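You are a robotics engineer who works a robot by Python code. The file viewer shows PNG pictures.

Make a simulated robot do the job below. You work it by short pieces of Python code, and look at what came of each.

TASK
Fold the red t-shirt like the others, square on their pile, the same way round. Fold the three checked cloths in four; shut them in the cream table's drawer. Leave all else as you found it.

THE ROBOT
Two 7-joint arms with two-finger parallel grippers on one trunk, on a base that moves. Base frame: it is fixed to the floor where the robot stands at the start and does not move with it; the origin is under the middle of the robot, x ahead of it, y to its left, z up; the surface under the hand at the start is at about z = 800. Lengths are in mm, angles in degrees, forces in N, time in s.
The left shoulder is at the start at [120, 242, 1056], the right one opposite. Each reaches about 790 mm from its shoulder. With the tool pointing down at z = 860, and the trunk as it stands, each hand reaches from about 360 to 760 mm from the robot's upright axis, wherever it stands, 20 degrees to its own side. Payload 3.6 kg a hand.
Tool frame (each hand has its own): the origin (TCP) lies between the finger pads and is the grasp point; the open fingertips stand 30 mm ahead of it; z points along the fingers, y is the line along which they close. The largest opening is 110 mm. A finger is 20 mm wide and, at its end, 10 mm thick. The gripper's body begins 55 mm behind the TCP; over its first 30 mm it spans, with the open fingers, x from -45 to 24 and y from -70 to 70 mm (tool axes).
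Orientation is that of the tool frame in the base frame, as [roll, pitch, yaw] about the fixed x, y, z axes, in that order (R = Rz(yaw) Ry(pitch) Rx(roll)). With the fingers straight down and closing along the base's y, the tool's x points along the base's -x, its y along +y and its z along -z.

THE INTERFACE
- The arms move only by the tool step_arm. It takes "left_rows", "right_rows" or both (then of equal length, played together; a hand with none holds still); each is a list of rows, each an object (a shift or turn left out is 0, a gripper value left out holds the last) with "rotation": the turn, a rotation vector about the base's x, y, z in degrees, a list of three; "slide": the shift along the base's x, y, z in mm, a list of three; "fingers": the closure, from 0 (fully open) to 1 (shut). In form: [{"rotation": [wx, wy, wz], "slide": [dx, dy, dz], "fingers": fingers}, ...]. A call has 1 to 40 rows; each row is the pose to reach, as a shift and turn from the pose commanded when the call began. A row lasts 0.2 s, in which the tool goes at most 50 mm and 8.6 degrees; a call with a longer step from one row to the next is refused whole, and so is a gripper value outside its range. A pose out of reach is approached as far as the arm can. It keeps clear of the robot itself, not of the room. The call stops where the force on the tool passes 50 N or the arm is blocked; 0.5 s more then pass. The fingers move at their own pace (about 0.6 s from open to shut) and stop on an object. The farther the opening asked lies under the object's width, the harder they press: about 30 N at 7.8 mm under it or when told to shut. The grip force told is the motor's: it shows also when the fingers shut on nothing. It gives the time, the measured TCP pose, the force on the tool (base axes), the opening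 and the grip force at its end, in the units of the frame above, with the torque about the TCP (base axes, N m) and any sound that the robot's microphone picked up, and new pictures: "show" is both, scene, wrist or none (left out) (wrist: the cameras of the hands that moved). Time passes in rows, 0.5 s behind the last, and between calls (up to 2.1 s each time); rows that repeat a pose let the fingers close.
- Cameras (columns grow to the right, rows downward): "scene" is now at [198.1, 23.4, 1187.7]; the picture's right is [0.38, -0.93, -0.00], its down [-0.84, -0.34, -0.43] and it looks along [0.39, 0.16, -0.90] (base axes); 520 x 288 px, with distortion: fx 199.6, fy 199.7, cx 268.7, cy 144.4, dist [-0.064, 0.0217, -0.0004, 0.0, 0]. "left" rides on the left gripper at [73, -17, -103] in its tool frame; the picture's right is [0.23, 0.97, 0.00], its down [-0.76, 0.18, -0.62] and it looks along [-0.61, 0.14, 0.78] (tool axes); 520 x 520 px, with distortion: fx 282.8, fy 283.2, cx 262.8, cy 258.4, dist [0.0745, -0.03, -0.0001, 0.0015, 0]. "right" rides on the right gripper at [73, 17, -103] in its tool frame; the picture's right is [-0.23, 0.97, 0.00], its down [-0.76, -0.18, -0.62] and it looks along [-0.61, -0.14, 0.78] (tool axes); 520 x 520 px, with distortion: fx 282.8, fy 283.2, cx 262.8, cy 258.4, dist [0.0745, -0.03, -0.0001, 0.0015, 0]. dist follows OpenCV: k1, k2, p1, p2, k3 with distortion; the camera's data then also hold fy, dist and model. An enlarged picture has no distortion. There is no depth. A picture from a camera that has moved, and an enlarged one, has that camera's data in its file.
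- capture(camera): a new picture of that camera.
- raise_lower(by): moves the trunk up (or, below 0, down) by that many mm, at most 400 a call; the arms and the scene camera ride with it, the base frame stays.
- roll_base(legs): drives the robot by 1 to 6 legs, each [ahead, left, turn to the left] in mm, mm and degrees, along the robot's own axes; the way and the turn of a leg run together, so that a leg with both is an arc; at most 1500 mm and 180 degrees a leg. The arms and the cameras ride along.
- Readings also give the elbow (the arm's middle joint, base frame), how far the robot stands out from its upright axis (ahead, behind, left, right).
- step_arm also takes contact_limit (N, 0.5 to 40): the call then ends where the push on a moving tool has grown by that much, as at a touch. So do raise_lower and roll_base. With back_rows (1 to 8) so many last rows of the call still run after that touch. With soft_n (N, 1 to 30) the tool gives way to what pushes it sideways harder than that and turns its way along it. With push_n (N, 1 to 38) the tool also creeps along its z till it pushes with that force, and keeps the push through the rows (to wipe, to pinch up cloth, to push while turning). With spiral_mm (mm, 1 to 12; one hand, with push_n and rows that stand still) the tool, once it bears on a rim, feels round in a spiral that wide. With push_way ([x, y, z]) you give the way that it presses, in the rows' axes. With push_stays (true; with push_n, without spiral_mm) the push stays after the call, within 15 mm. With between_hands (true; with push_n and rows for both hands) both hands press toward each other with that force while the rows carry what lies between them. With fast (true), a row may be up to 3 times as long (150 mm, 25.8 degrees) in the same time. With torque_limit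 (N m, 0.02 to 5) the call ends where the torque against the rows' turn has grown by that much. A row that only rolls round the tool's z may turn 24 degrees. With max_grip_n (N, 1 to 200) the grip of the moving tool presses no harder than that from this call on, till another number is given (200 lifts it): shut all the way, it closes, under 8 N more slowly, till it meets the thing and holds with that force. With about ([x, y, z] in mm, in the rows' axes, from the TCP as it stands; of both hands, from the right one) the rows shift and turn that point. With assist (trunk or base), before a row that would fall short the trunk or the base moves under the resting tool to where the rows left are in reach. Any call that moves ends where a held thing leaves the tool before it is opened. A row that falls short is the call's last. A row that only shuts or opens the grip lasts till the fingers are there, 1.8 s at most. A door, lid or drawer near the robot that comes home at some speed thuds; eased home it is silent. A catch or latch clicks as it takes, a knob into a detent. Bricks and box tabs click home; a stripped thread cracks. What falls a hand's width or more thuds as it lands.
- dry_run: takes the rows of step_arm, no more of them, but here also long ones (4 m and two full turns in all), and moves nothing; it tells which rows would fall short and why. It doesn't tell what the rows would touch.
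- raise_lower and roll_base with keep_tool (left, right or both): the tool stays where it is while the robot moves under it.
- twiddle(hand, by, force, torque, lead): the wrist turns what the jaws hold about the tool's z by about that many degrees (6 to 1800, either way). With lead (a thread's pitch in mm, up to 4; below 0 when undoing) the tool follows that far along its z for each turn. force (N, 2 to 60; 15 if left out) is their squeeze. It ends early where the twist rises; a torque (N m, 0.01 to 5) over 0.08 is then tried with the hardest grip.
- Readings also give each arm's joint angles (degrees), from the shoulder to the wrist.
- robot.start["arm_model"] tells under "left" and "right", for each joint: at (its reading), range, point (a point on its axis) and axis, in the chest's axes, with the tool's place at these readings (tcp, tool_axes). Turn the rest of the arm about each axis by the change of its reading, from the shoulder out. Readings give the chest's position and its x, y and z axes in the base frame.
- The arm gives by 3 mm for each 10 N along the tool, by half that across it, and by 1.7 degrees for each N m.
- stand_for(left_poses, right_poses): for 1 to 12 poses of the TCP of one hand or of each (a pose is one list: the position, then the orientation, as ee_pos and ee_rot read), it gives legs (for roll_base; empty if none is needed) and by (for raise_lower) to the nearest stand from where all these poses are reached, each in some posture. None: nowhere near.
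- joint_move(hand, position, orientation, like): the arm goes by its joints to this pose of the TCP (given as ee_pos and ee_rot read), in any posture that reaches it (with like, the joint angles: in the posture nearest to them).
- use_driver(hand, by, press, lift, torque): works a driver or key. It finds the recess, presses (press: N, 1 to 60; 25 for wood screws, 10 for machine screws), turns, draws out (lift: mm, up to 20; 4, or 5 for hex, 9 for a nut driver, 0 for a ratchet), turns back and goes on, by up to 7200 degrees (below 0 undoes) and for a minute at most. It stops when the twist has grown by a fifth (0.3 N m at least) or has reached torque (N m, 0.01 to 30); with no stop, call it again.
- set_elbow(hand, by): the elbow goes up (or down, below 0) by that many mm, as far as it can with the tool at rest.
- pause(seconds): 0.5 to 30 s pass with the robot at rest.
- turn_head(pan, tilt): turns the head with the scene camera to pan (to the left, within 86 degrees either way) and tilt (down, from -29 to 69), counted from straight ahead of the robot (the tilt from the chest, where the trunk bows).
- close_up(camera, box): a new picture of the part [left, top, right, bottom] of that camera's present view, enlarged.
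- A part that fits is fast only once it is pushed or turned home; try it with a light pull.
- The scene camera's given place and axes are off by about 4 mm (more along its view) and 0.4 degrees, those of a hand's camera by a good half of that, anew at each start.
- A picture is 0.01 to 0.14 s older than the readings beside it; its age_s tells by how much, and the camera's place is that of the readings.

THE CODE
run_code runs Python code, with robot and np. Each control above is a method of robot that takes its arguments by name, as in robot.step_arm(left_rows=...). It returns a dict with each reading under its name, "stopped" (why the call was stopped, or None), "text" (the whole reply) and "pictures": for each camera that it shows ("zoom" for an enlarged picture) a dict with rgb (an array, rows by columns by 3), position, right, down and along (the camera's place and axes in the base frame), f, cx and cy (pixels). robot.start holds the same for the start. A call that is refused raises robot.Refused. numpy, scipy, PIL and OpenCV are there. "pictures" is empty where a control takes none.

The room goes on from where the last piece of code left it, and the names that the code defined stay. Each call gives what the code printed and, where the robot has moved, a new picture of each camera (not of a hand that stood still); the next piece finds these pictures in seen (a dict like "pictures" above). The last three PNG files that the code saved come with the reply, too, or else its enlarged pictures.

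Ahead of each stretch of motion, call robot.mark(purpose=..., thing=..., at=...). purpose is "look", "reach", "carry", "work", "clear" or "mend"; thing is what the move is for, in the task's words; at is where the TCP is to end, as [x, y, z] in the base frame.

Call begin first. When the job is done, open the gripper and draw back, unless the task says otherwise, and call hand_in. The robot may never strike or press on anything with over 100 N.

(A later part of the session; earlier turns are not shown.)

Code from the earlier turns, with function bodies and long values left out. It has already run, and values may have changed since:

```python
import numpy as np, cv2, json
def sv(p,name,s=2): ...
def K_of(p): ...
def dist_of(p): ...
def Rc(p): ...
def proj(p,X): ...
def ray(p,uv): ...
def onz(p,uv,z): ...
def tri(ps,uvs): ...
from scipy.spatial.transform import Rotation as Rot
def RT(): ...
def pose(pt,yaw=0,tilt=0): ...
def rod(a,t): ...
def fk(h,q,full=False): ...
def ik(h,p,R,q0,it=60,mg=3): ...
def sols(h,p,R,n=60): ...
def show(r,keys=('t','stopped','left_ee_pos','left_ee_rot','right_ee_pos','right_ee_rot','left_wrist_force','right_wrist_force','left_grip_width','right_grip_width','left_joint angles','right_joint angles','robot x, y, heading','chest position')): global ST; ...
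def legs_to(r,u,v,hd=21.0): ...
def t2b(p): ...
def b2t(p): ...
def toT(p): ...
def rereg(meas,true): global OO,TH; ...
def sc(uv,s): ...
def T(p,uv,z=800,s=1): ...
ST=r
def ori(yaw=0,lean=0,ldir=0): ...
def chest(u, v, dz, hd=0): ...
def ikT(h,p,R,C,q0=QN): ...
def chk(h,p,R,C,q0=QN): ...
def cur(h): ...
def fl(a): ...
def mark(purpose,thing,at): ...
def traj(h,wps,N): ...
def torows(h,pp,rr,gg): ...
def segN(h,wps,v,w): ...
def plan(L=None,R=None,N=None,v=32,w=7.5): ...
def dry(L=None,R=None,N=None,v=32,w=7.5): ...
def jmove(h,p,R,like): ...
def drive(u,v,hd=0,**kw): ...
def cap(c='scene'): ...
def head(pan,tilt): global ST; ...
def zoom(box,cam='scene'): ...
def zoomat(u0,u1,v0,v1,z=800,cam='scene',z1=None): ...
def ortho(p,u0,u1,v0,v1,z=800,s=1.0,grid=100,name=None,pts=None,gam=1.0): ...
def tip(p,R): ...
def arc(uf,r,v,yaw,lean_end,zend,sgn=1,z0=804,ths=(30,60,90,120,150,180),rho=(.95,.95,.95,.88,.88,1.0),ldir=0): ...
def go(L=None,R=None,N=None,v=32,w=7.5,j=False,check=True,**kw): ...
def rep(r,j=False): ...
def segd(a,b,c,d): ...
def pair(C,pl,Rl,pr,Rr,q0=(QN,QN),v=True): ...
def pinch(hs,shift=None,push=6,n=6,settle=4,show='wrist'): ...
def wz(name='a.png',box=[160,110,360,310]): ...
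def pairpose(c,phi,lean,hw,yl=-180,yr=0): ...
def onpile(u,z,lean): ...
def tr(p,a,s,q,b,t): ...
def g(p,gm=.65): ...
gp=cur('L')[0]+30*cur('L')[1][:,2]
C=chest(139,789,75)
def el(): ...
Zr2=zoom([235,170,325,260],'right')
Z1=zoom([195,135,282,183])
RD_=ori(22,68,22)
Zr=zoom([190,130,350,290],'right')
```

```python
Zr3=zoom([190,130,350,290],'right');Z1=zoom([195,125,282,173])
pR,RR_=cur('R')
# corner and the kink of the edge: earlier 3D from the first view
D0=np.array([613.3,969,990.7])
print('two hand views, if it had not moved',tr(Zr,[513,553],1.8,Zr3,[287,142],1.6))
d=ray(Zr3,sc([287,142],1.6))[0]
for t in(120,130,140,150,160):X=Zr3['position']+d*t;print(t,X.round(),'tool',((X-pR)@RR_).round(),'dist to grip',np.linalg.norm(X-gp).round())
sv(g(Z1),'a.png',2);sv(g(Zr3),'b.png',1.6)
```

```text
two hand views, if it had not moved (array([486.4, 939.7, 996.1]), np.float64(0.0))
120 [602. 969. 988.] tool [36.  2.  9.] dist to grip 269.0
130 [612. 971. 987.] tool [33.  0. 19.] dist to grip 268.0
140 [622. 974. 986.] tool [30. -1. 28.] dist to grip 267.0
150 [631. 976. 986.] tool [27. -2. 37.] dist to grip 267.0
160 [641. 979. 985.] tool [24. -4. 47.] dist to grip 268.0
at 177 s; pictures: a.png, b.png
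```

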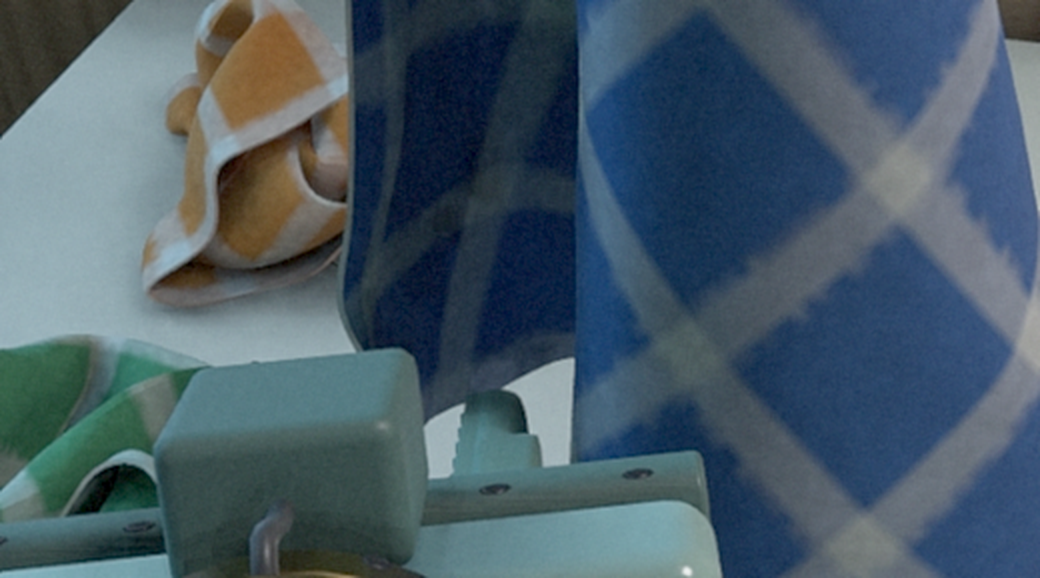

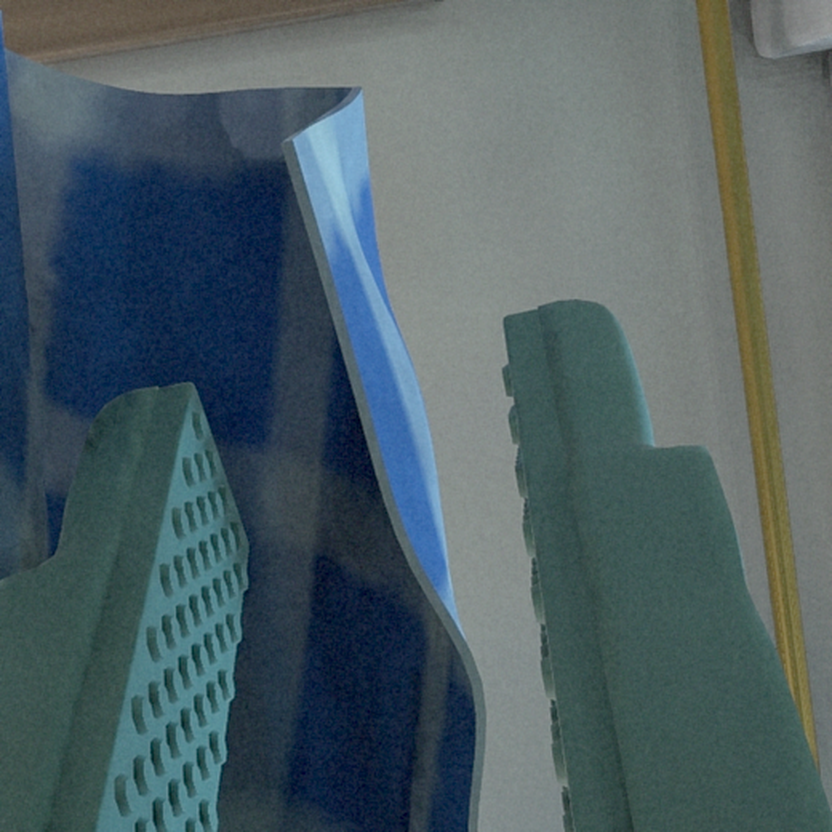

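```python
mark('work','blue checked cloth: grip second corner',[610,970,1014])
r=go(R=[(pR+RR_@[9,1,7],None,14),(None,None,0),(None,None,0)],N=[2,1,1],show='both')
sv(g(zoom([190,130,350,290],'right')),'b.png',1.4)
```

```text
t 178.3 stopped: None
  L [ 635.5  934.8 1264.5] z [ 0.81 -0.15 -0.57] y [0.59 0.07 0.81] F [-0.3  0.9 -2.4] w 2.0 g 29.8 
  R [ 610.2  971.1 1013.6] z [ 0.86  0.34 -0.38] y [-0.37  0.93 -0.  ] F [0.1 0.4 0.4] w 2.0 g 30.0
at 178 s; pictures: scene, right, b.png
```

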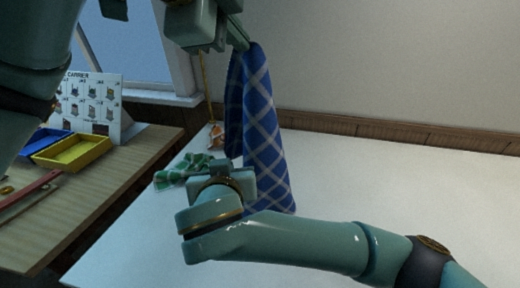

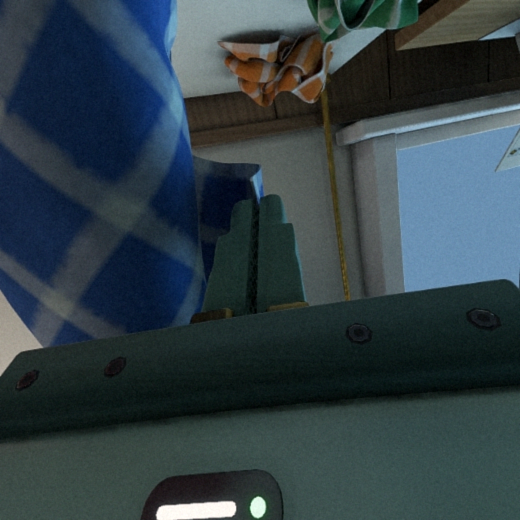

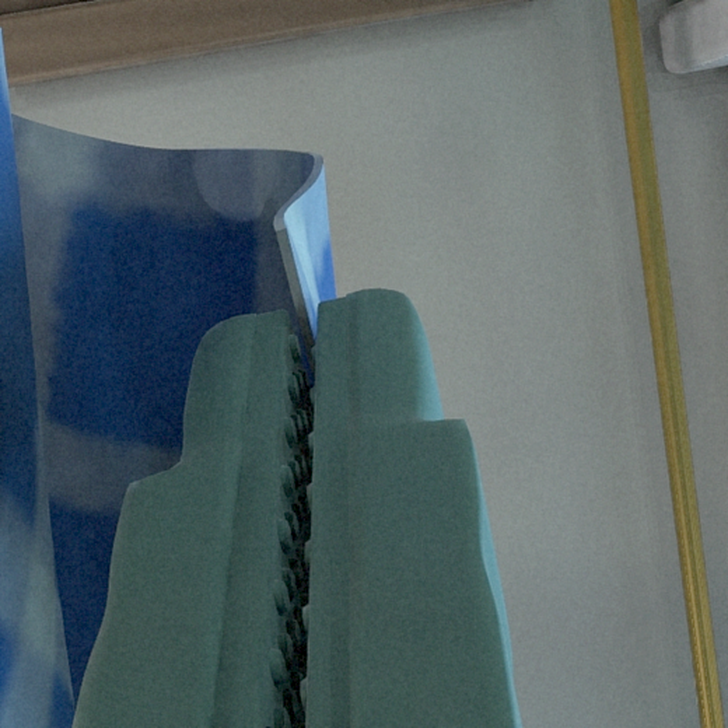

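```python
ql=np.array(ST['left_joint angles']);qr=np.array(ST['right_joint angles'])
for yw,ln,ld in[(0,50,-45),(20,50,-45),(40,50,-45),(20,55,-80),(45,55,-80),(70,55,-80)]:
    A=ori(yw,ln,ld);print(yw,ln,ld,end=' ');chk('left',tip([680,880,1215],A),A,C,ql)
for yw,ln,ld in[(0,20,-45),(20,20,-45),(40,20,-45)]:
    A=ori(yw,ln,ld);print(yw,ln,ld,end=' ');chk('left',tip([450,880,815],A),A,C,ql)
B=ori(90,50,0);chk('right',tip([680,635,1215],B),B,C,qr)
B=ori(90,15,0);chk('right',tip([450,635,815],B),B,C,qr)
```

```text
0 50 -45 l [ 663.74974339  896.25025661 1234.28362829] q [109  40 -55 108 116 -97 100] err 0 elbow [ 479. 1215. 1181.]
20 50 -45 l [ 663.74974339  896.25025661 1234.28362829] q [112  42 -59 108 117 -93 118] err 0 elbow [ 472. 1221. 1193.]
40 50 -45 l [ 663.74974339  896.25025661 1234.28362829] q [116  43 -64 108 117 -88 136] err 0 elbow [ 464. 1226. 1205.]
20 55 -80 l [ 675.73267221  904.20121852 1232.20729309] q [112  43 -65  89 148 -86  98] err 0 elbow [ 470. 1225. 1187.]
45 55 -80 l [ 675.73267221  904.20121852 1232.20729309] q [119  45 -76  89 153 -80 117] err 0 elbow [ 458. 1232. 1210.]
70 55 -80 l [ 675.73267221  904.20121852 1232.20729309] q [  86   13   -9   89  141 -145 -169] err 0 elbow [ 532. 1096. 1079.]
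0 20 -45 l [442.74465712 887.25534288 843.19077862] q [ 100   33 -119  142   71  -78  141] err 24 elbow [ 506. 1180. 1113.]
20 20 -45 l [442.74465712 887.25534288 843.19077862] q [ 102   32 -121  142   70  -77  161] err 24 elbow [ 508. 1176. 1121.]
40 20 -45 l [442.74465712 887.25534288 843.19077862] q [  53   37  -73  142   83 -119  170] err 24 elbow [ 412. 1198.  940.]
r [ 657.01866671  635.         1234.28362829] q [ 106   30  -48  116  128 -159   43] err 0 elbow [ 509.  410. 1174.]
r [442.23542865 635.         843.97777479] q [  74   40  -93  142   94 -123   53] err 31 elbow [ 459.  368. 1014.]
at 178 s; pictures: none, as the robot has not moved
```

```python
mark('work','blue checked cloth: spread',[620,650,1235])
A1=ori(-60,55,-15);A2=ori(-15,52,-30);A3=ori(30,50,-40)
B1=ori(35,62,22);B2=ori(65,55,15);B3=ori(90,50,10)
WL=[(tip([665,925,1245],A1),A1),(tip([660,905,1235],A2),A2),(tip([640,890,1225],A3),A3),(None,)]
WR=[(tip([565,925,1050],B1),B1),(tip([560,770,1130],B2),B2),(tip([640,650,1225],B3),B3),(None,)]
r=go(L=WL,R=WR,N=[5,7,7,2],show='both',j=True);el()
P=head(0,40);sv(P,'a.png',2.5)
```

```text
t 183.7 stopped: None
  L [ 622.4  904.1 1244.1] z [ 0.58 -0.49 -0.65] y [-0.24  0.65 -0.72] F [ 0.  -0.4  0.1] w 2.0 g 29.9 [114  45 -57 116 119 -99 136]
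  R [ 617.3  646.1 1243.9] z [ 0.75  0.14 -0.65] y [-0.66  0.06 -0.75] F [-0.2  0.6  0. ] w 2.0 g 30.0 [ 121   40  -62  121  120 -124   30]
  base [139. 789.] -0.4 chest [ 209.  788. 1137.]
elbows [ 459. 1231. 1203.] [ 462.  364. 1232.]
at 185 s; pictures: scene, right, left, a.png
```

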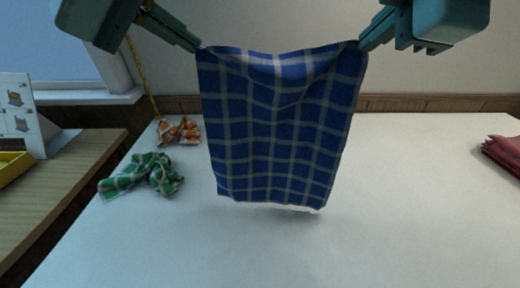

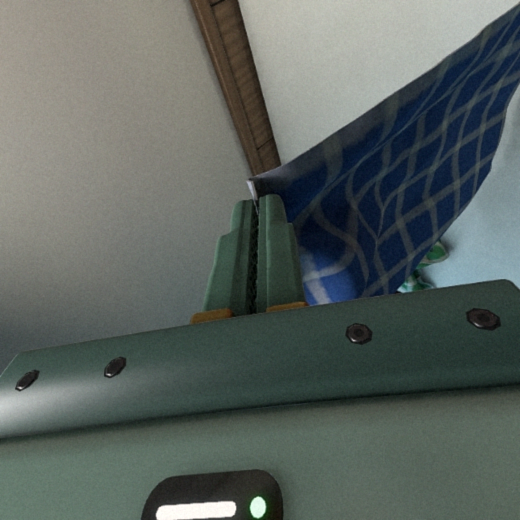

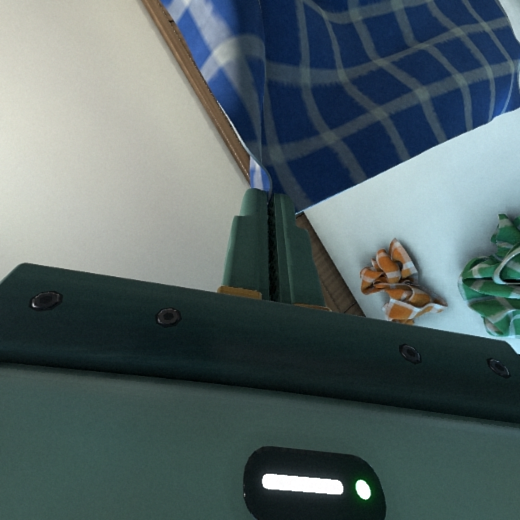

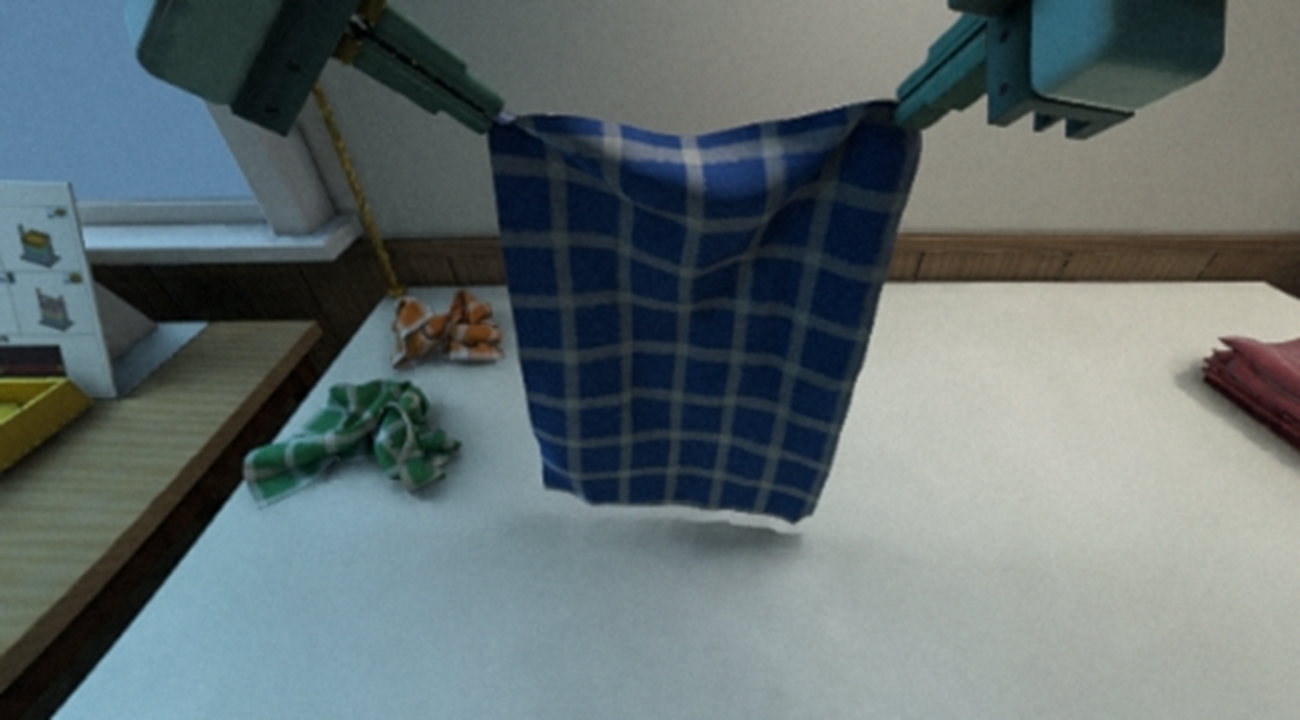

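```python
P=cap();PL=cap('left');PR=cap('right')
def onu(p,uv,u,s=1):
    d=ray(p,sc(np.reshape(uv,(-1,2)),s));o=p['position'];return (o+d*((u-o[0])/d[:,0])[:,None]).round()
print(onu(P,[[543,487],[590,504],[795,523],[812,515],[490,135],[922,135]],645,2.5))
for un,uf in[(580,735),(560,715)]:
  for lo in(0,8):
    A=ori(0,lo,0);B=ori(180,lo,180)
    dry(L=[([560,900,1000],ori(0,20,0)),([un,830,834],A),([un,700,950],),([un,580,840],)],R=[([650,600,1000],ori(130,20,0)),([uf,830,834],B),([uf,700,950],),([uf,580,840],)],v=45,w=8.5)
```

```text
[[ 645.  925.  854.]
 [ 645.  878.  823.]
 [ 645.  643.  782.]
 [ 645.  626.  798.]
 [ 645.  898. 1211.]
 [ 645.  632. 1212.]]
dry: left hand would fall short: row 26 (row 26: joint 2 at its end (1 is at the shoulder); short by 38.0 mm and 0.0 degrees; no clear posture reaches the last pose from here; it does with the base 0.0 mm ahead and -100.0 to the left; it does with the tool turned by [-14.0, -6.0, 0.0] degrees about the base axes; with assist the robot looks for a place from which the rows are in reach)
dry: left hand would fall short: row 26 (row 26: joint 2 at its end (1 is at the shoulder); short by 27.0 mm and 0.0 degrees; no clear posture reaches the last pose from here; it does with the base -71.0 mm ahead and -71.0 to the left; it does with the tool turned by [-14.0, -6.0, -2.0] degrees about the base axes; with assist the robot looks for a place from which the rows are in reach)
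right hand would fall short: row 16, 17 (row 16: joint 2 at its end (1 is at the shoulder); short by 7.0 mm and 4.0 degrees; another posture of the arm reaches the last pose; with assist the robot looks for a place from which the rows are in reach)
dry: left hand would fall short: row 26 (row 26: joint 2 at its end (1 is at the shoulder); short by 29.0 mm and 0.0 degrees; no clear posture reaches the last pose from here; it does with the base 0.0 mm ahead and -100.0 to the left; it does with the tool turned by [-14.0, -6.0, 0.0] degrees about the base axes; with assist the robot looks for a place from which the rows are in reach)
dry: left hand would fall short: row 26 (row 26: joint 2 at its end (1 is at the shoulder); short by 20.0 mm and 0.0 degrees; no clear posture reaches the last pose from here; it does with the base -71.0 mm ahead and -71.0 to the left; it does with the tool turned by [-14.0, -6.0, -2.0] degrees about the base axes; with assist the robot looks for a place from which the rows are in reach)
at 186 s; pictures: scene
```

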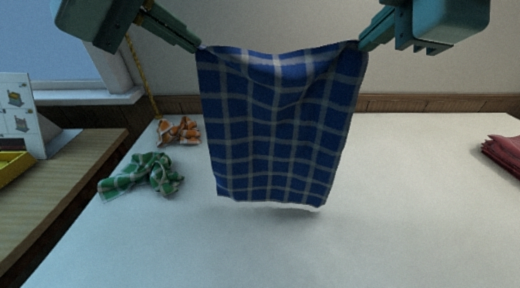

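```python
mark('work','blue checked cloth: lay lower half',[750,840,1030])
def LR(u,z,lean,vl=840,vr=586,yl=30,dl=-40):
    A=ori(yl,lean,dl);B=ori(90,lean,5)
    return (tip([u,vl,z],A),A),(tip([u,vr,z],B),B)
K=[LR(560,1228,52,860,607),LR(520,1222,50),LR(560,1190,50),LR(660,1100,45),LR(760,1005,40)]
r=go(L=[k[0] for k in K],R=[k[1] for k in K],N=[5,4,3,6,6],show='both',j=True);el()
P=head(0,50)
Z=zoomat(500,800,520,900,z1=1000);sv(g(Z),'a.png',2.5)
ortho([P,Z],450,850,500,920,s=2,grid=20,name='b.png',z=802,gam=.7)
```

```text
t 191.1 stopped: None
  L [ 745.1  853.1 1027.4] z [ 0.5  -0.41 -0.76] y [-0.34  0.72 -0.6 ] F [ 0.1 -0.7  0.1] w 2.0 g 29.9 [ 90  32 -68  99  90 -84 120]
  R [ 740.4  584.5 1027.8] z [ 0.65  0.06 -0.76] y [-0.76  0.02 -0.65] F [-0.3  0.4 -0.1] w 2.0 g 30.2 [  86   44  -63  110   84 -102   -1]
  base [139. 789.] -0.4 chest [ 209.  788. 1137.]
elbows [ 507. 1168. 1090.] [ 463.  347. 1082.]
at 192 s; pictures: scene, right, left, a.png, b.png
```

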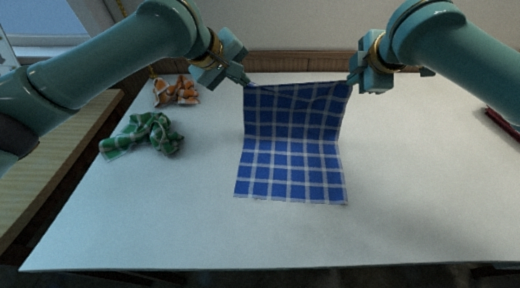

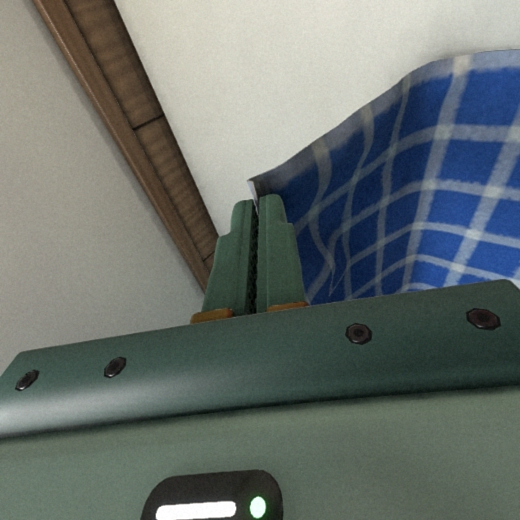

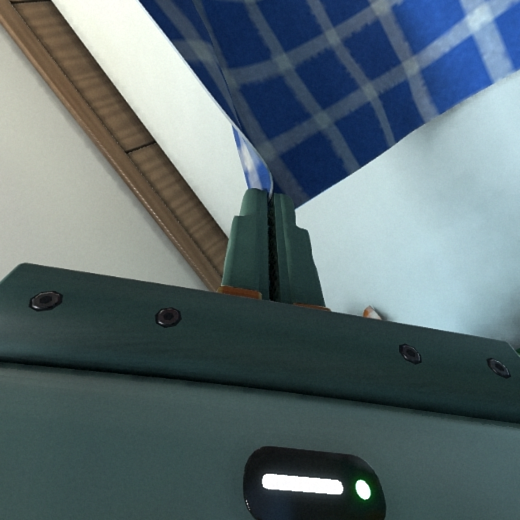

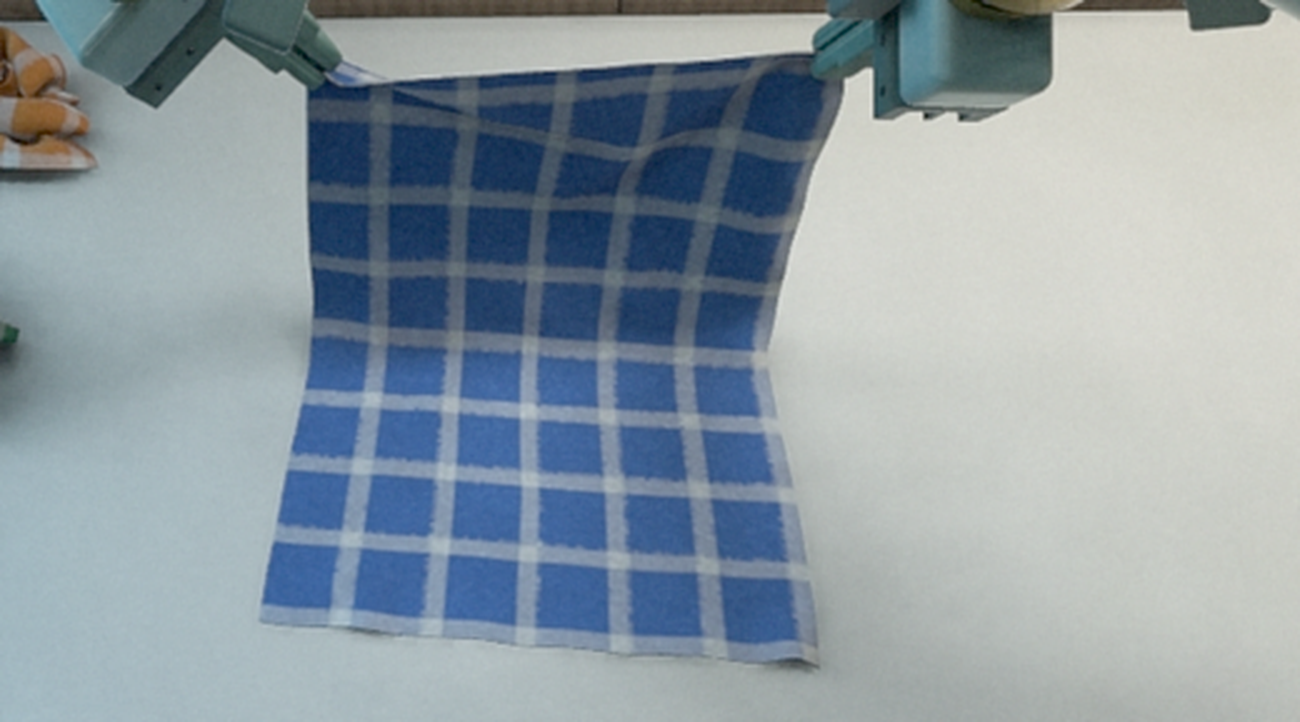

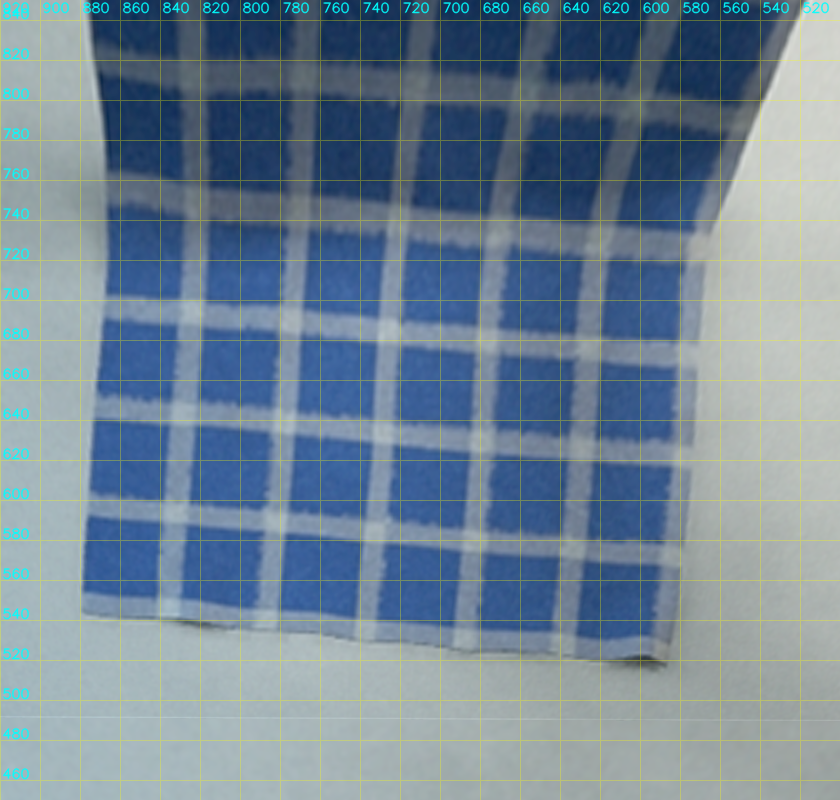

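```python
mark('work','blue checked cloth: first fold',[560,870,840])
def LR2(pl,pr,ll,lr,yl=35,dl=-45,yr=85,dr=-5):
    A=ori(yl,ll,dl);B=ori(yr,lr,dr);return (tip(pl,A),A),(tip(pr,B),B)
K=[LR2([690,850,935],[675,595,935],35,35),LR2([605,858,850],[588,603,850],28,28)]
r=go(L=[k[0] for k in K],R=[k[1] for k in K],N=[5,6],show='both',j=True);el()
PR=cap('right');PL=cap('left')
a=ortho([PL],480,680,780,960,s=3,grid=20,z=802,gam=.7);b=ortho([PR],470,670,510,690,s=3,grid=20,z=802,gam=.7);sv(np.hstack([a,b]),'a.png',1)
```

```text
t 194.9 stopped: None
  L [594.8 868.  876.8] z [ 0.33 -0.34 -0.88] y [-0.49  0.74 -0.47] F [ 1.  -0.7  0.3] w 2.0 g 30.0 [ 75  41 -79 125  79 -87 143]
  R [573.4 604.1 877.2] z [ 0.46 -0.04 -0.88] y [-0.88  0.08 -0.47] F [ 0.   0.5 -0.1] w 2.0 g 29.7 [  72   49  -78  136   79 -116   35]
  base [139. 789.] -0.4 chest [ 208.  788. 1138.]
elbows [ 460. 1212. 1026.] [ 424.  329. 1027.]
at 195 s; pictures: scene, right, left, a.png
```

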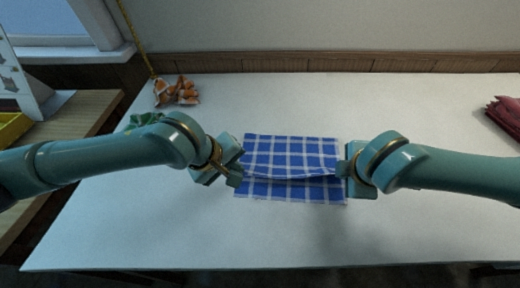

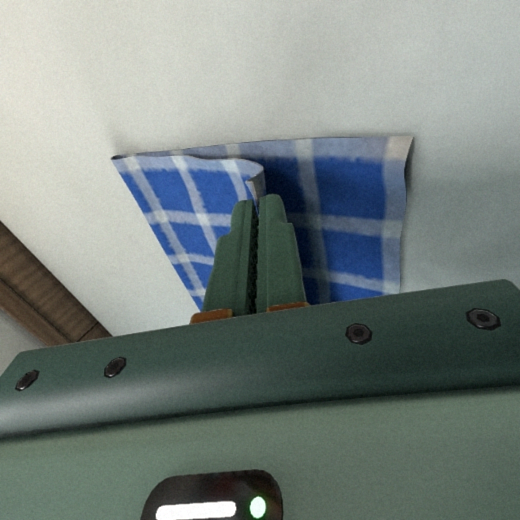

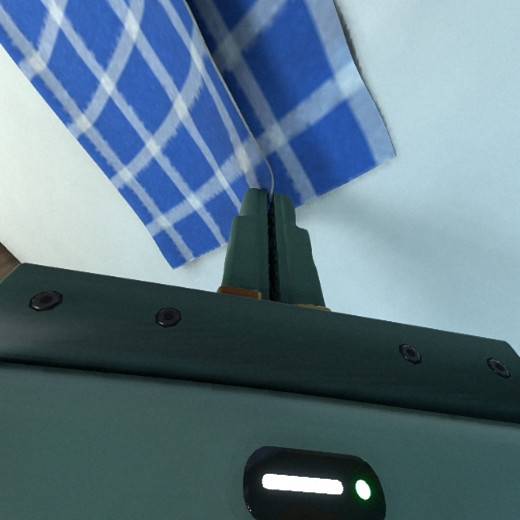

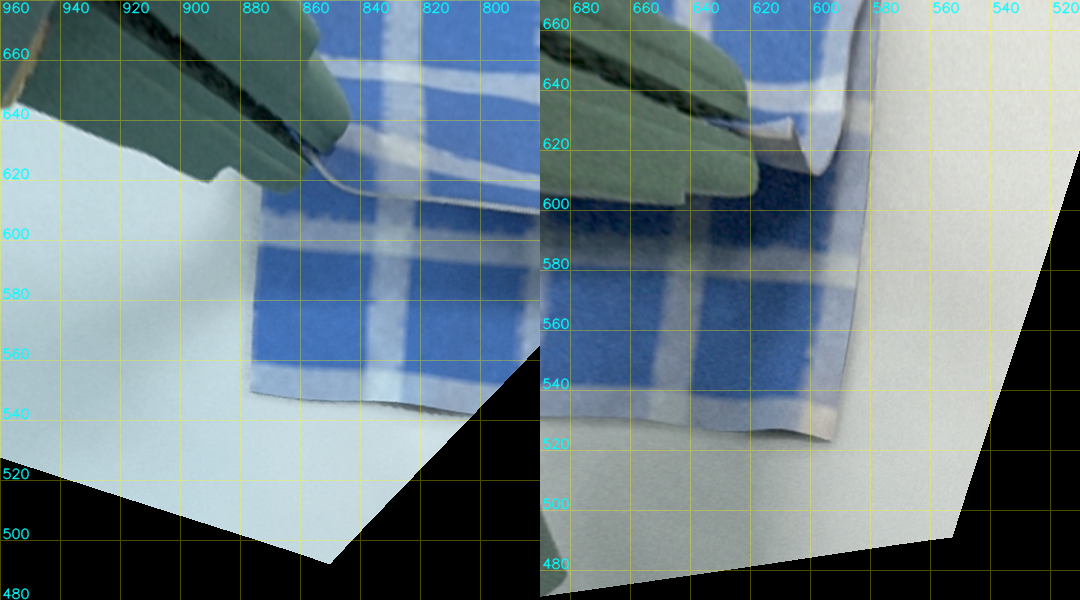

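```python
k=LR2([565,862,812],[546,611,812],25,20)
r=go(L=[k[0]],R=[k[1]],N=[4],show='wrist')
wz('a.png',[130,80,390,340])
def release(hs,op=26,back=40,side=None):
    W={}
    for h in hs:
        p,R=cur(h);y=R[:,1]*np.sign(R[2,1]) if abs(R[2,1])>.05 else np.zeros(3)
        W[h]=[(p+y*op*.35+[0,0,2],None,op),(p+y*op*.35+[0,0,2]-R[:,2]*back,None,op+4)]
    return W
mark('clear','blue checked cloth',[560,880,900])
W=release('LR')
W['R'][1]=(tip([540,611,856],ori(85,8,0)),ori(85,8,0),30)
r=go(**W,N=[3,3],show='both',j=True)
Z=zoomat(500,800,520,900);sv(g(Z),'b.png',2.5)
```

```text
t 196.3 stopped: None
  L [556.3 870.9 839.7] z [ 0.3  -0.3  -0.91] y [-0.51  0.76 -0.42] F [ 0.7 -0.3  0.2] w 2.0 g 30.3 
  R [535.7 611.9 840.3] z [ 0.34 -0.04 -0.94] y [-0.94  0.08 -0.34] F [0.6 0.4 1.7] w 2.0 g 29.9 
t 198.4 stopped: None
  L [548.6 875.7 881.4] z [ 0.3  -0.3  -0.91] y [-0.51  0.76 -0.41] F [ 0.4 -0.1  0.3] w 29.6 g 0.1 [ 76  43 -81 134  82 -94 152]
  R [536.4 610.8 885.7] z [ 0.14  0.01 -0.99] y [-0.99  0.08 -0.14] F [0.2 0.6 0.2] w 29.6 g 0.1 [  78   48  -78  132  106 -116   34]
  base [139. 789.] -0.4 chest [ 209.  788. 1138.]
at 198 s; pictures: scene, right, left, a.png, b.png
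```

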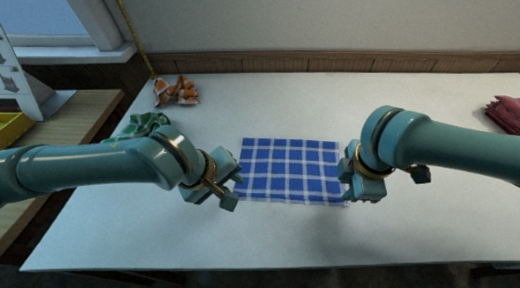

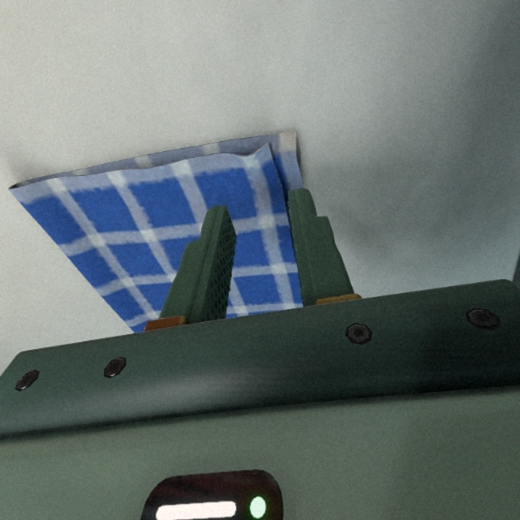

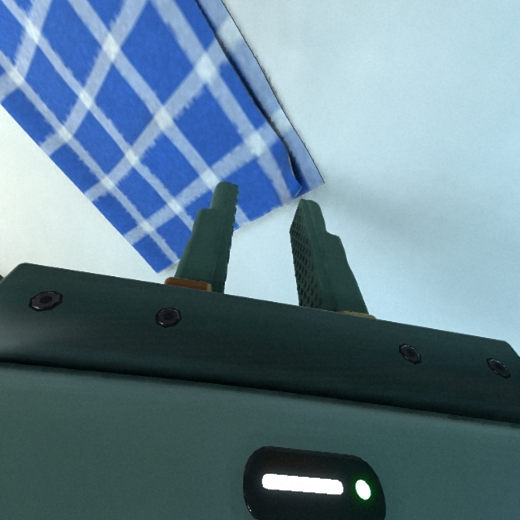

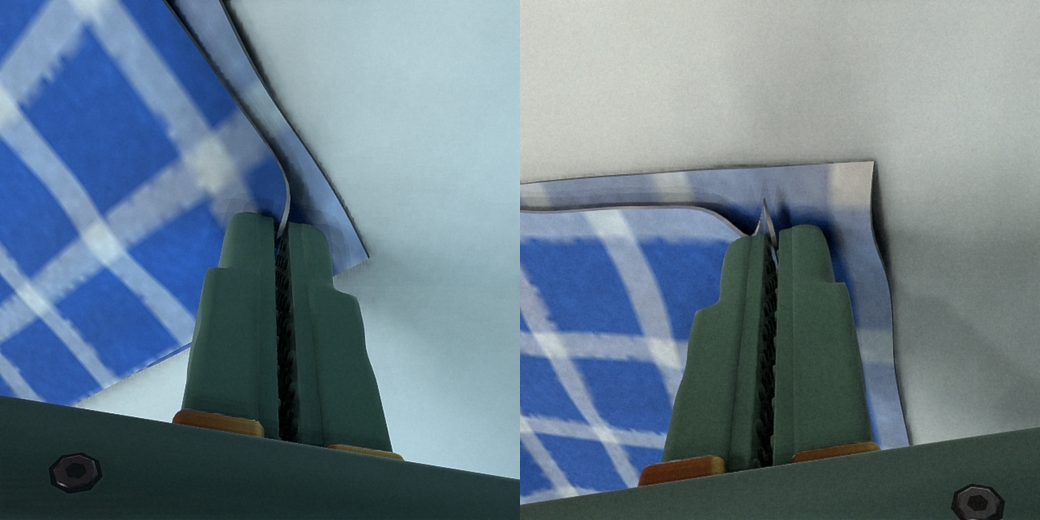

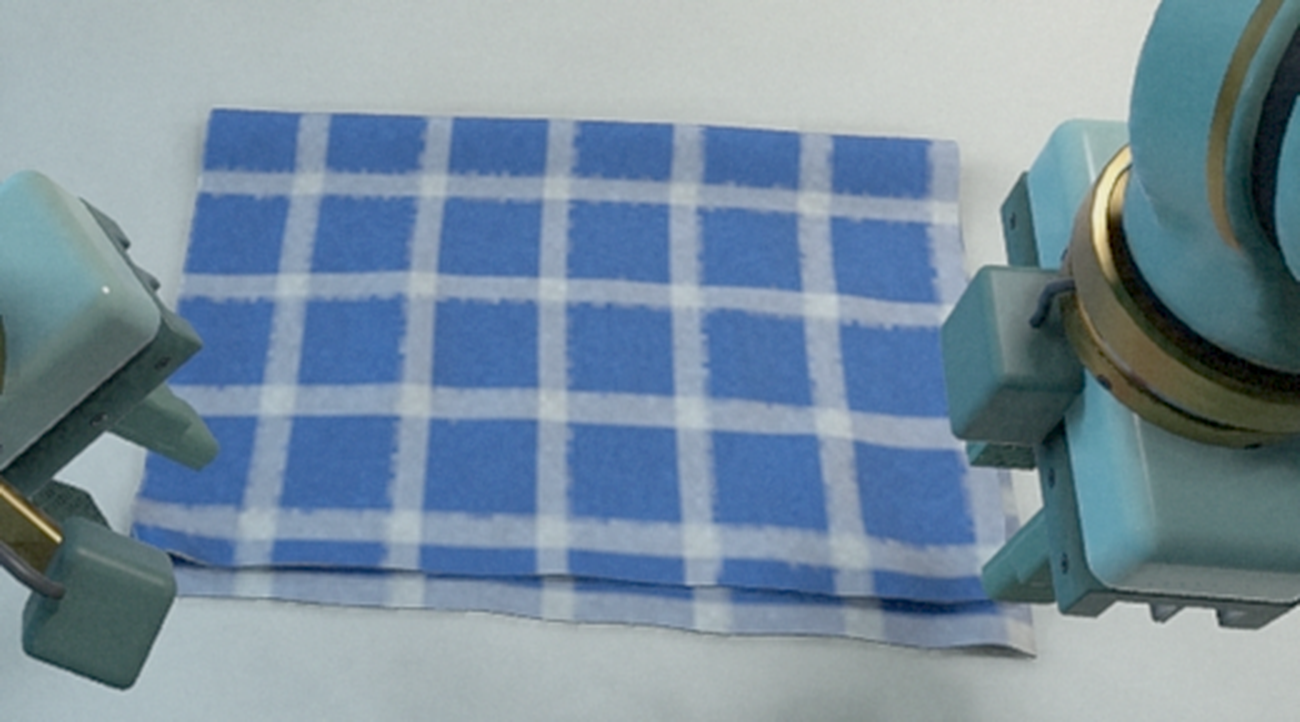

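```python
print(T(Z,[[212,109],[958,141]],806,2.5),T(Z,[[1036,656],[132,535]],802,2.5))
PR=cap('right');PL=cap('left')
print('R cam',T(PR,[[296,129],[269,143]],803),T(PR,[[10,188]],806),'L cam',T(PL,[[325,183],[305,192]],803),T(PL,[[158,273]],806))
a=-4.9
A=ori(a,3,-90+a);B=ori(180+a,3,-90+a);A2=ori(a,18,-90+a);B2=ori(180+a,-20,-90+a)
dry(L=[(tip([582,866,850],A),A),(tip([582,866,803],A),),([570,730,960],),(tip([558,612,812],A2),A2)],R=[(tip([743,852,850],B),B),(tip([743,852,803],B),),([731,716,960],),(tip([719,598,812],B2),B2)],v=45,w=8.5)
```

```text
[[745. 868. 806.]
 [726. 563. 806.]] [[512. 586. 802.]
 [556. 881. 802.]]
R cam [[520. 590. 803.]
 [538. 594. 803.]] [[743. 574. 806.]] L cam [[542. 881. 803.]
 [557. 879. 803.]] [[757. 866. 806.]]
dry: right hand would fall short: row 12, 13, 14, 15 (row 12: joint 2 at its end (1 is at the shoulder); short by 5.0 mm and 8.0 degrees; another posture of the arm reaches the last pose; with assist the robot looks for a place from which the rows are in reach)
at 198 s; pictures: scene
```

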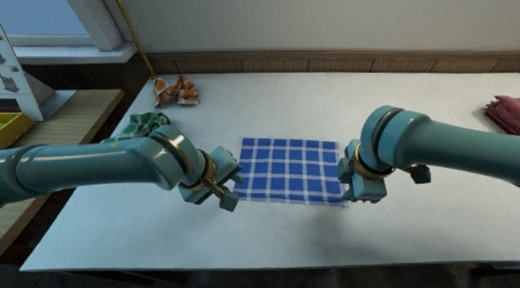

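```python
mark('reach','blue checked cloth: right edge',[722,585,850])
go(L=[([590,880,915],ori(0,10,-45),32)],R=[([530,615,915],ori(70),32)],N=[3])
drive(160,672)
A=ori(-180+a,3,90+a);B=ori(a,3,90+a)
r=go(L=[([700,690,915],ori(-95),32),(tip([722,586,832],A),A,32)],R=[([545,560,900],ori(25),32),(tip([560,602,832],B),B,32)],N=[6,6],show='both',j=True)
PR=cap('right');PL=cap('left')
a_=ortho([PL],630,810,500,680,s=3,grid=20,z=804,gam=.7);b_=ortho([PR],480,660,510,690,s=3,grid=20,z=803,gam=.7);sv(np.hstack([a_,b_]),'a.png',1)
```

```text
t 200.5 stopped: None
  L [590.1 880.5 915.3] z [ 0.12 -0.13 -0.98] y [ 0.    0.99 -0.13] F [ 0.5  0.1 -0.9] w 32.0 g 0.1 
  R [529.4 615.4 914.5] z [-0.  0. -1.] y [-0.94  0.34  0.  ] F [0.2 0.5 0. ] w 31.6 g 0.1 
t 202.1 stopped: None
  L [610.7 766.8 915.1] z [ 0.13 -0.12 -0.98] y [-0.01  0.99 -0.13] F [ 0.6  0.3 -0.4] w 32.0 g 0.1 [  89   35  -82  118  109 -105  115]
  R [552.8 501.  914.6] z [-0.  0. -1.] y [-0.94  0.33  0.  ] F [0.  0.3 0.5] w 31.6 g 0.0 [  87   47  -80  129  122 -117   50]
  base [159. 673.] 0.1 chest [ 230.  671. 1138.]
Traceback (most recent call last):
  File "code77", line 6, in <module>
    r=go(L=[([700,690,915],ori(-95),32),(tip([722,586,832],A),A,32)],R=[([545,560,900],ori(25),32),(tip([560,602,832],B),B,32)],N=[6,6],show='both',j=True)
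  File "code22", line 7, in go
    if not d.startswith('every row'): raise RuntimeError('not moved; '+d)
                                      ^^^^^^^^^^^^^^^^^^^^^^^^^^^^^^^^^^^
RuntimeError: not moved; left hand would fall short: row 25 (row 25: joint 2, 7 at its end (1 is at the shoulder); short by 4.0 mm and 77.0 degrees; another posture of the arm reaches the last pose; with assist the robot looks for a place from which the rows are in reach)
at 202 s; pictures: scene, right, left
```

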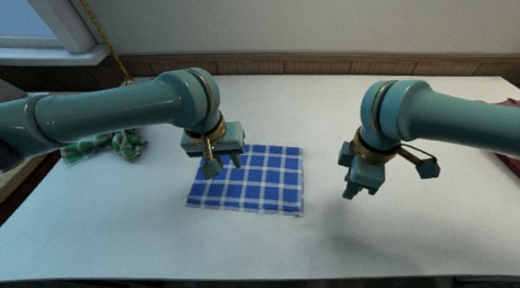

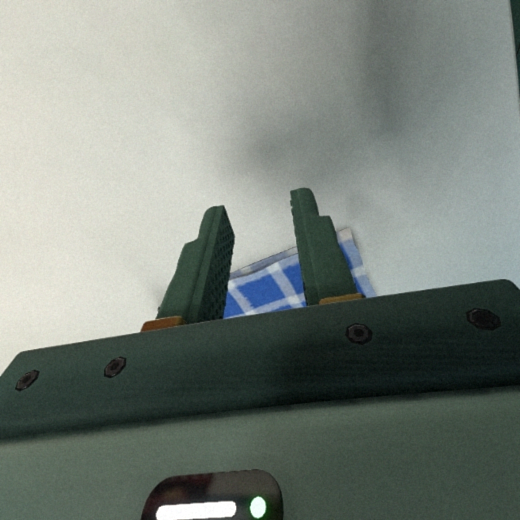

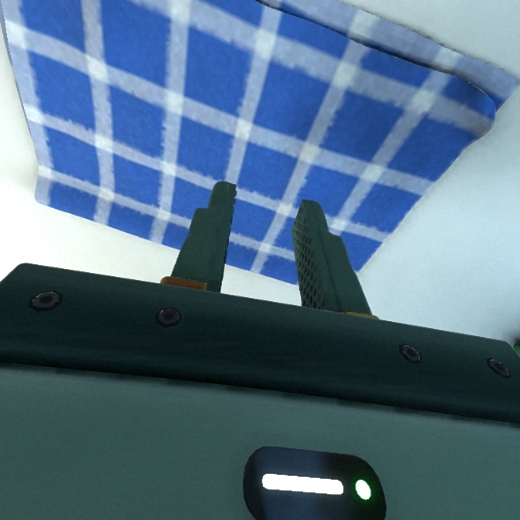

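```python
def torows(h,pp,rr,gg):
    p0,R0=cur(h);out=[];last=np.zeros(3)
    for p,R,g_ in zip(pp,rr,gg):
        w=Rot.from_matrix(R@R0.T).as_rotvec(degrees=True);n=np.linalg.norm(w)
        if n>90:
            w2=w*(n-360)/n
            if np.linalg.norm(w2-last)<np.linalg.norm(w-last):w=w2
        last=w
        out.append(dict(slide=fl(RT()@(p-p0)),rotation=fl(RT()@w),fingers=float(np.clip(1-g_/110,0,1))))
    return out
r=go(L=[([700,690,915],ori(-95),32),(tip([722,586,832],A),A,32)],R=[([545,560,900],ori(25),32),(tip([560,602,832],B),B,32)],N=[6,6],w=8.3,show='both',j=True)
PR=cap('right');PL=cap('left')
a_=ortho([PL],630,810,500,680,s=3,grid=20,z=804,gam=.7);b_=ortho([PR],480,660,510,690,s=3,grid=20,z=803,gam=.7);sv(np.hstack([a_,b_]),'a.png',1)
```

```text
t 207.8 stopped: None
  L [721.6 584.9 861.5] z [ 0.    0.05 -1.  ] y [-0.08 -0.99 -0.05] F [ 0.9  1.  -2.6] w 32.0 g 0.1 [  82  -20  -64   37   91 -118  -94]
  R [559.6 600.3 861.6] z [ 0.    0.05 -1.  ] y [0.09 0.99 0.05] F [ 0.5  0.4 -0.1] w 31.6 g 0.1 [  90   30  -94  119  108 -101  126]
  base [159. 673.] 0.1 chest [ 230.  672. 1138.]
at 208 s; pictures: scene, right, left, a.png
```

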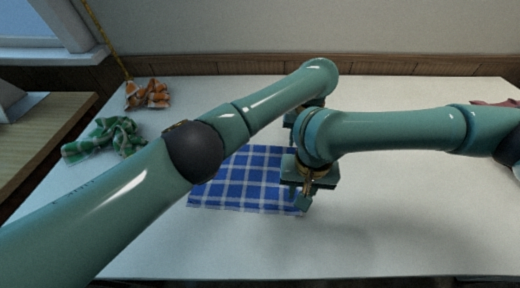

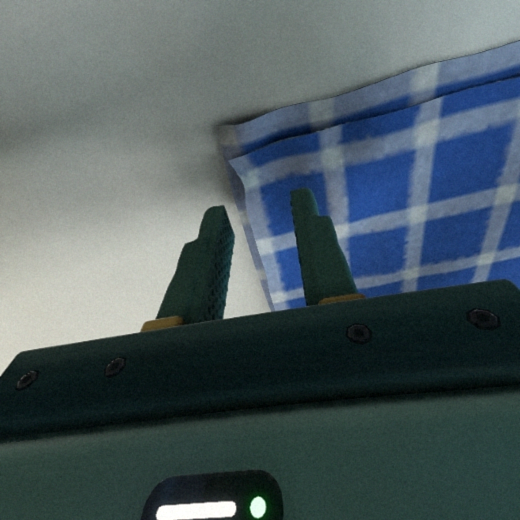

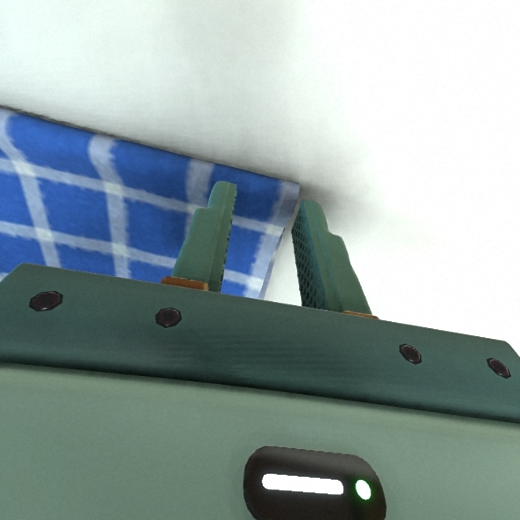

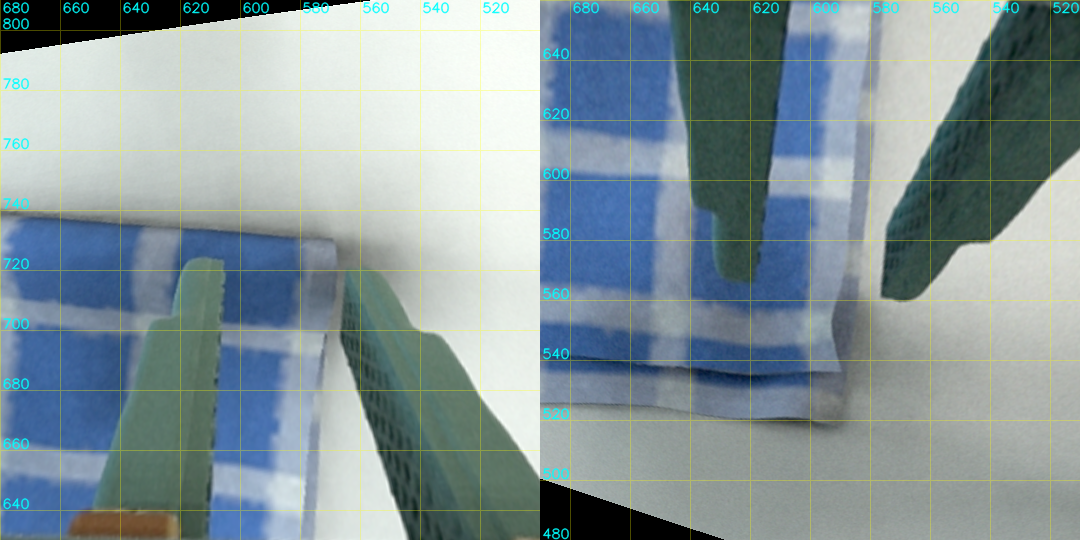

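```python
A=ori(-180+a,4,90+a);B=ori(a,4,90+a)
go(L=[(tip([713,581,810],A),A,34)],R=[(tip([554,597,810],B),B,34)],N=[2])
mark('work','blue checked cloth: pinch edge',[713,594,834])
sh=[1.2,13.5,0.9]
r=pinch('LR',{'L':sh,'R':sh},settle=4,n=5);wz()
```

```text
t 209.2 stopped: None
  L [712.9 578.5 840.5] z [ 0.01  0.07 -1.  ] y [-0.08 -0.99 -0.07] F [ 0.7  1.  -2.2] w 34.0 g 0.0 
  R [553.8 595.1 840.5] z [ 0.01  0.07 -1.  ] y [0.09 0.99 0.07] F [0.6 0.3 0.2] w 34.4 g 0.1 
t 216.4 stopped: None
  L [713.3 592.1 834.3] z [ 0.01  0.07 -1.  ] y [-0.09 -0.99 -0.07] F [-1.   0.5  7.4] w 6.8 g 4.2 
  R [554.6 608.7 834.5] z [ 0.01  0.07 -1.  ] y [0.09 0.99 0.07] F [1.8 0.2 4.6] w 2.4 g 29.0
at 216 s; pictures: scene, right, left, a.png
```

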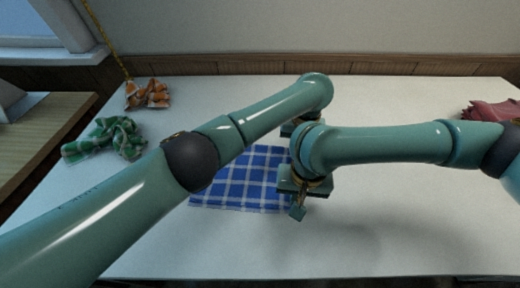

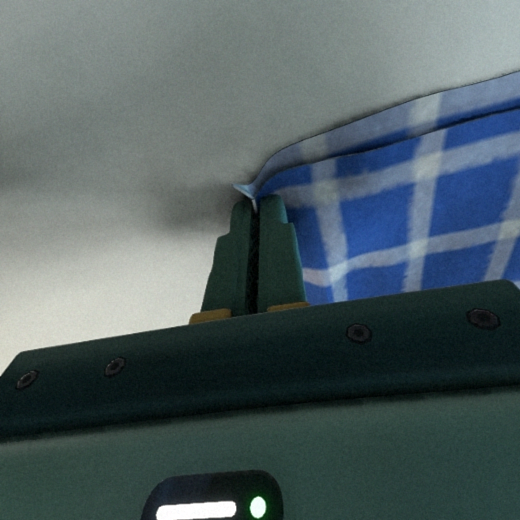

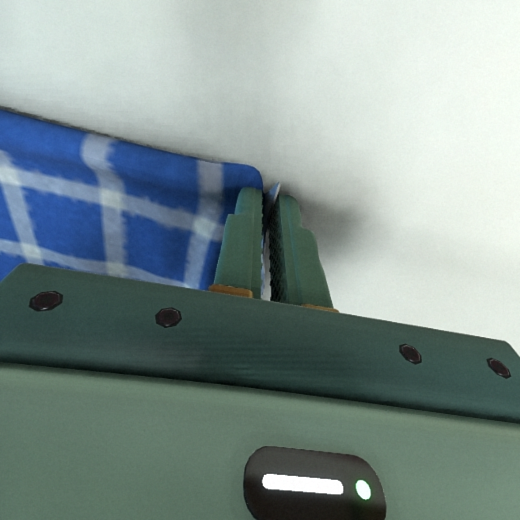

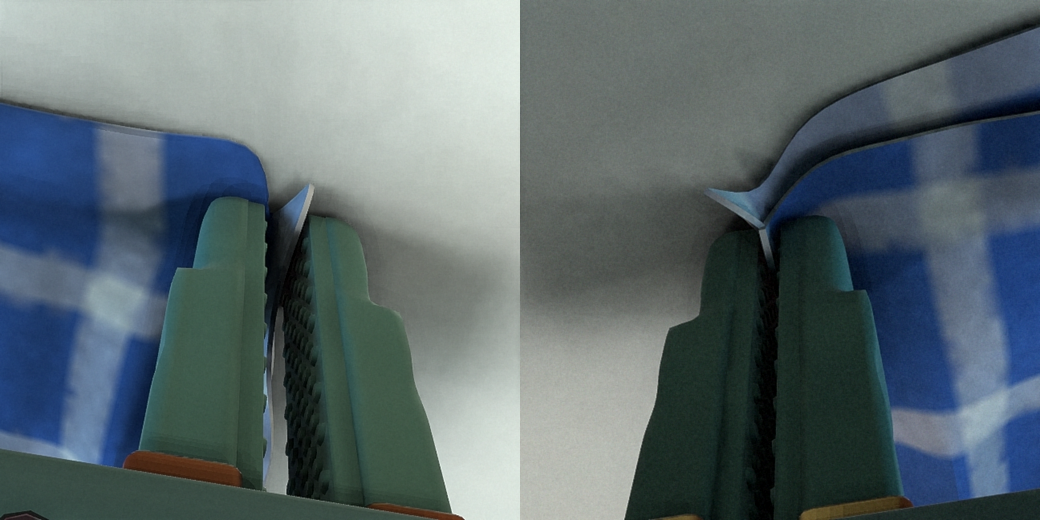

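```python
pl=cur('L')[0]
r=go(L=[(pl+[0,0,2],None,3.5),(None,None,0),(None,None,0)],N=[1,1,1],show='wrist');wz()
```

```text
t 217.7 stopped: None
  L [713.5 593.2 834.9] z [ 0.01  0.07 -1.  ] y [-0.08 -0.99 -0.07] F [-0.8  0.7  2.9] w 2.4 g 29.8 
  R [554.7 608.8 834.5] z [ 0.01  0.07 -1.  ] y [0.09 0.99 0.07] F [ 1.4 -0.   5.9] w 2.4 g 28.7
at 218 s; pictures: scene, left, a.png
```

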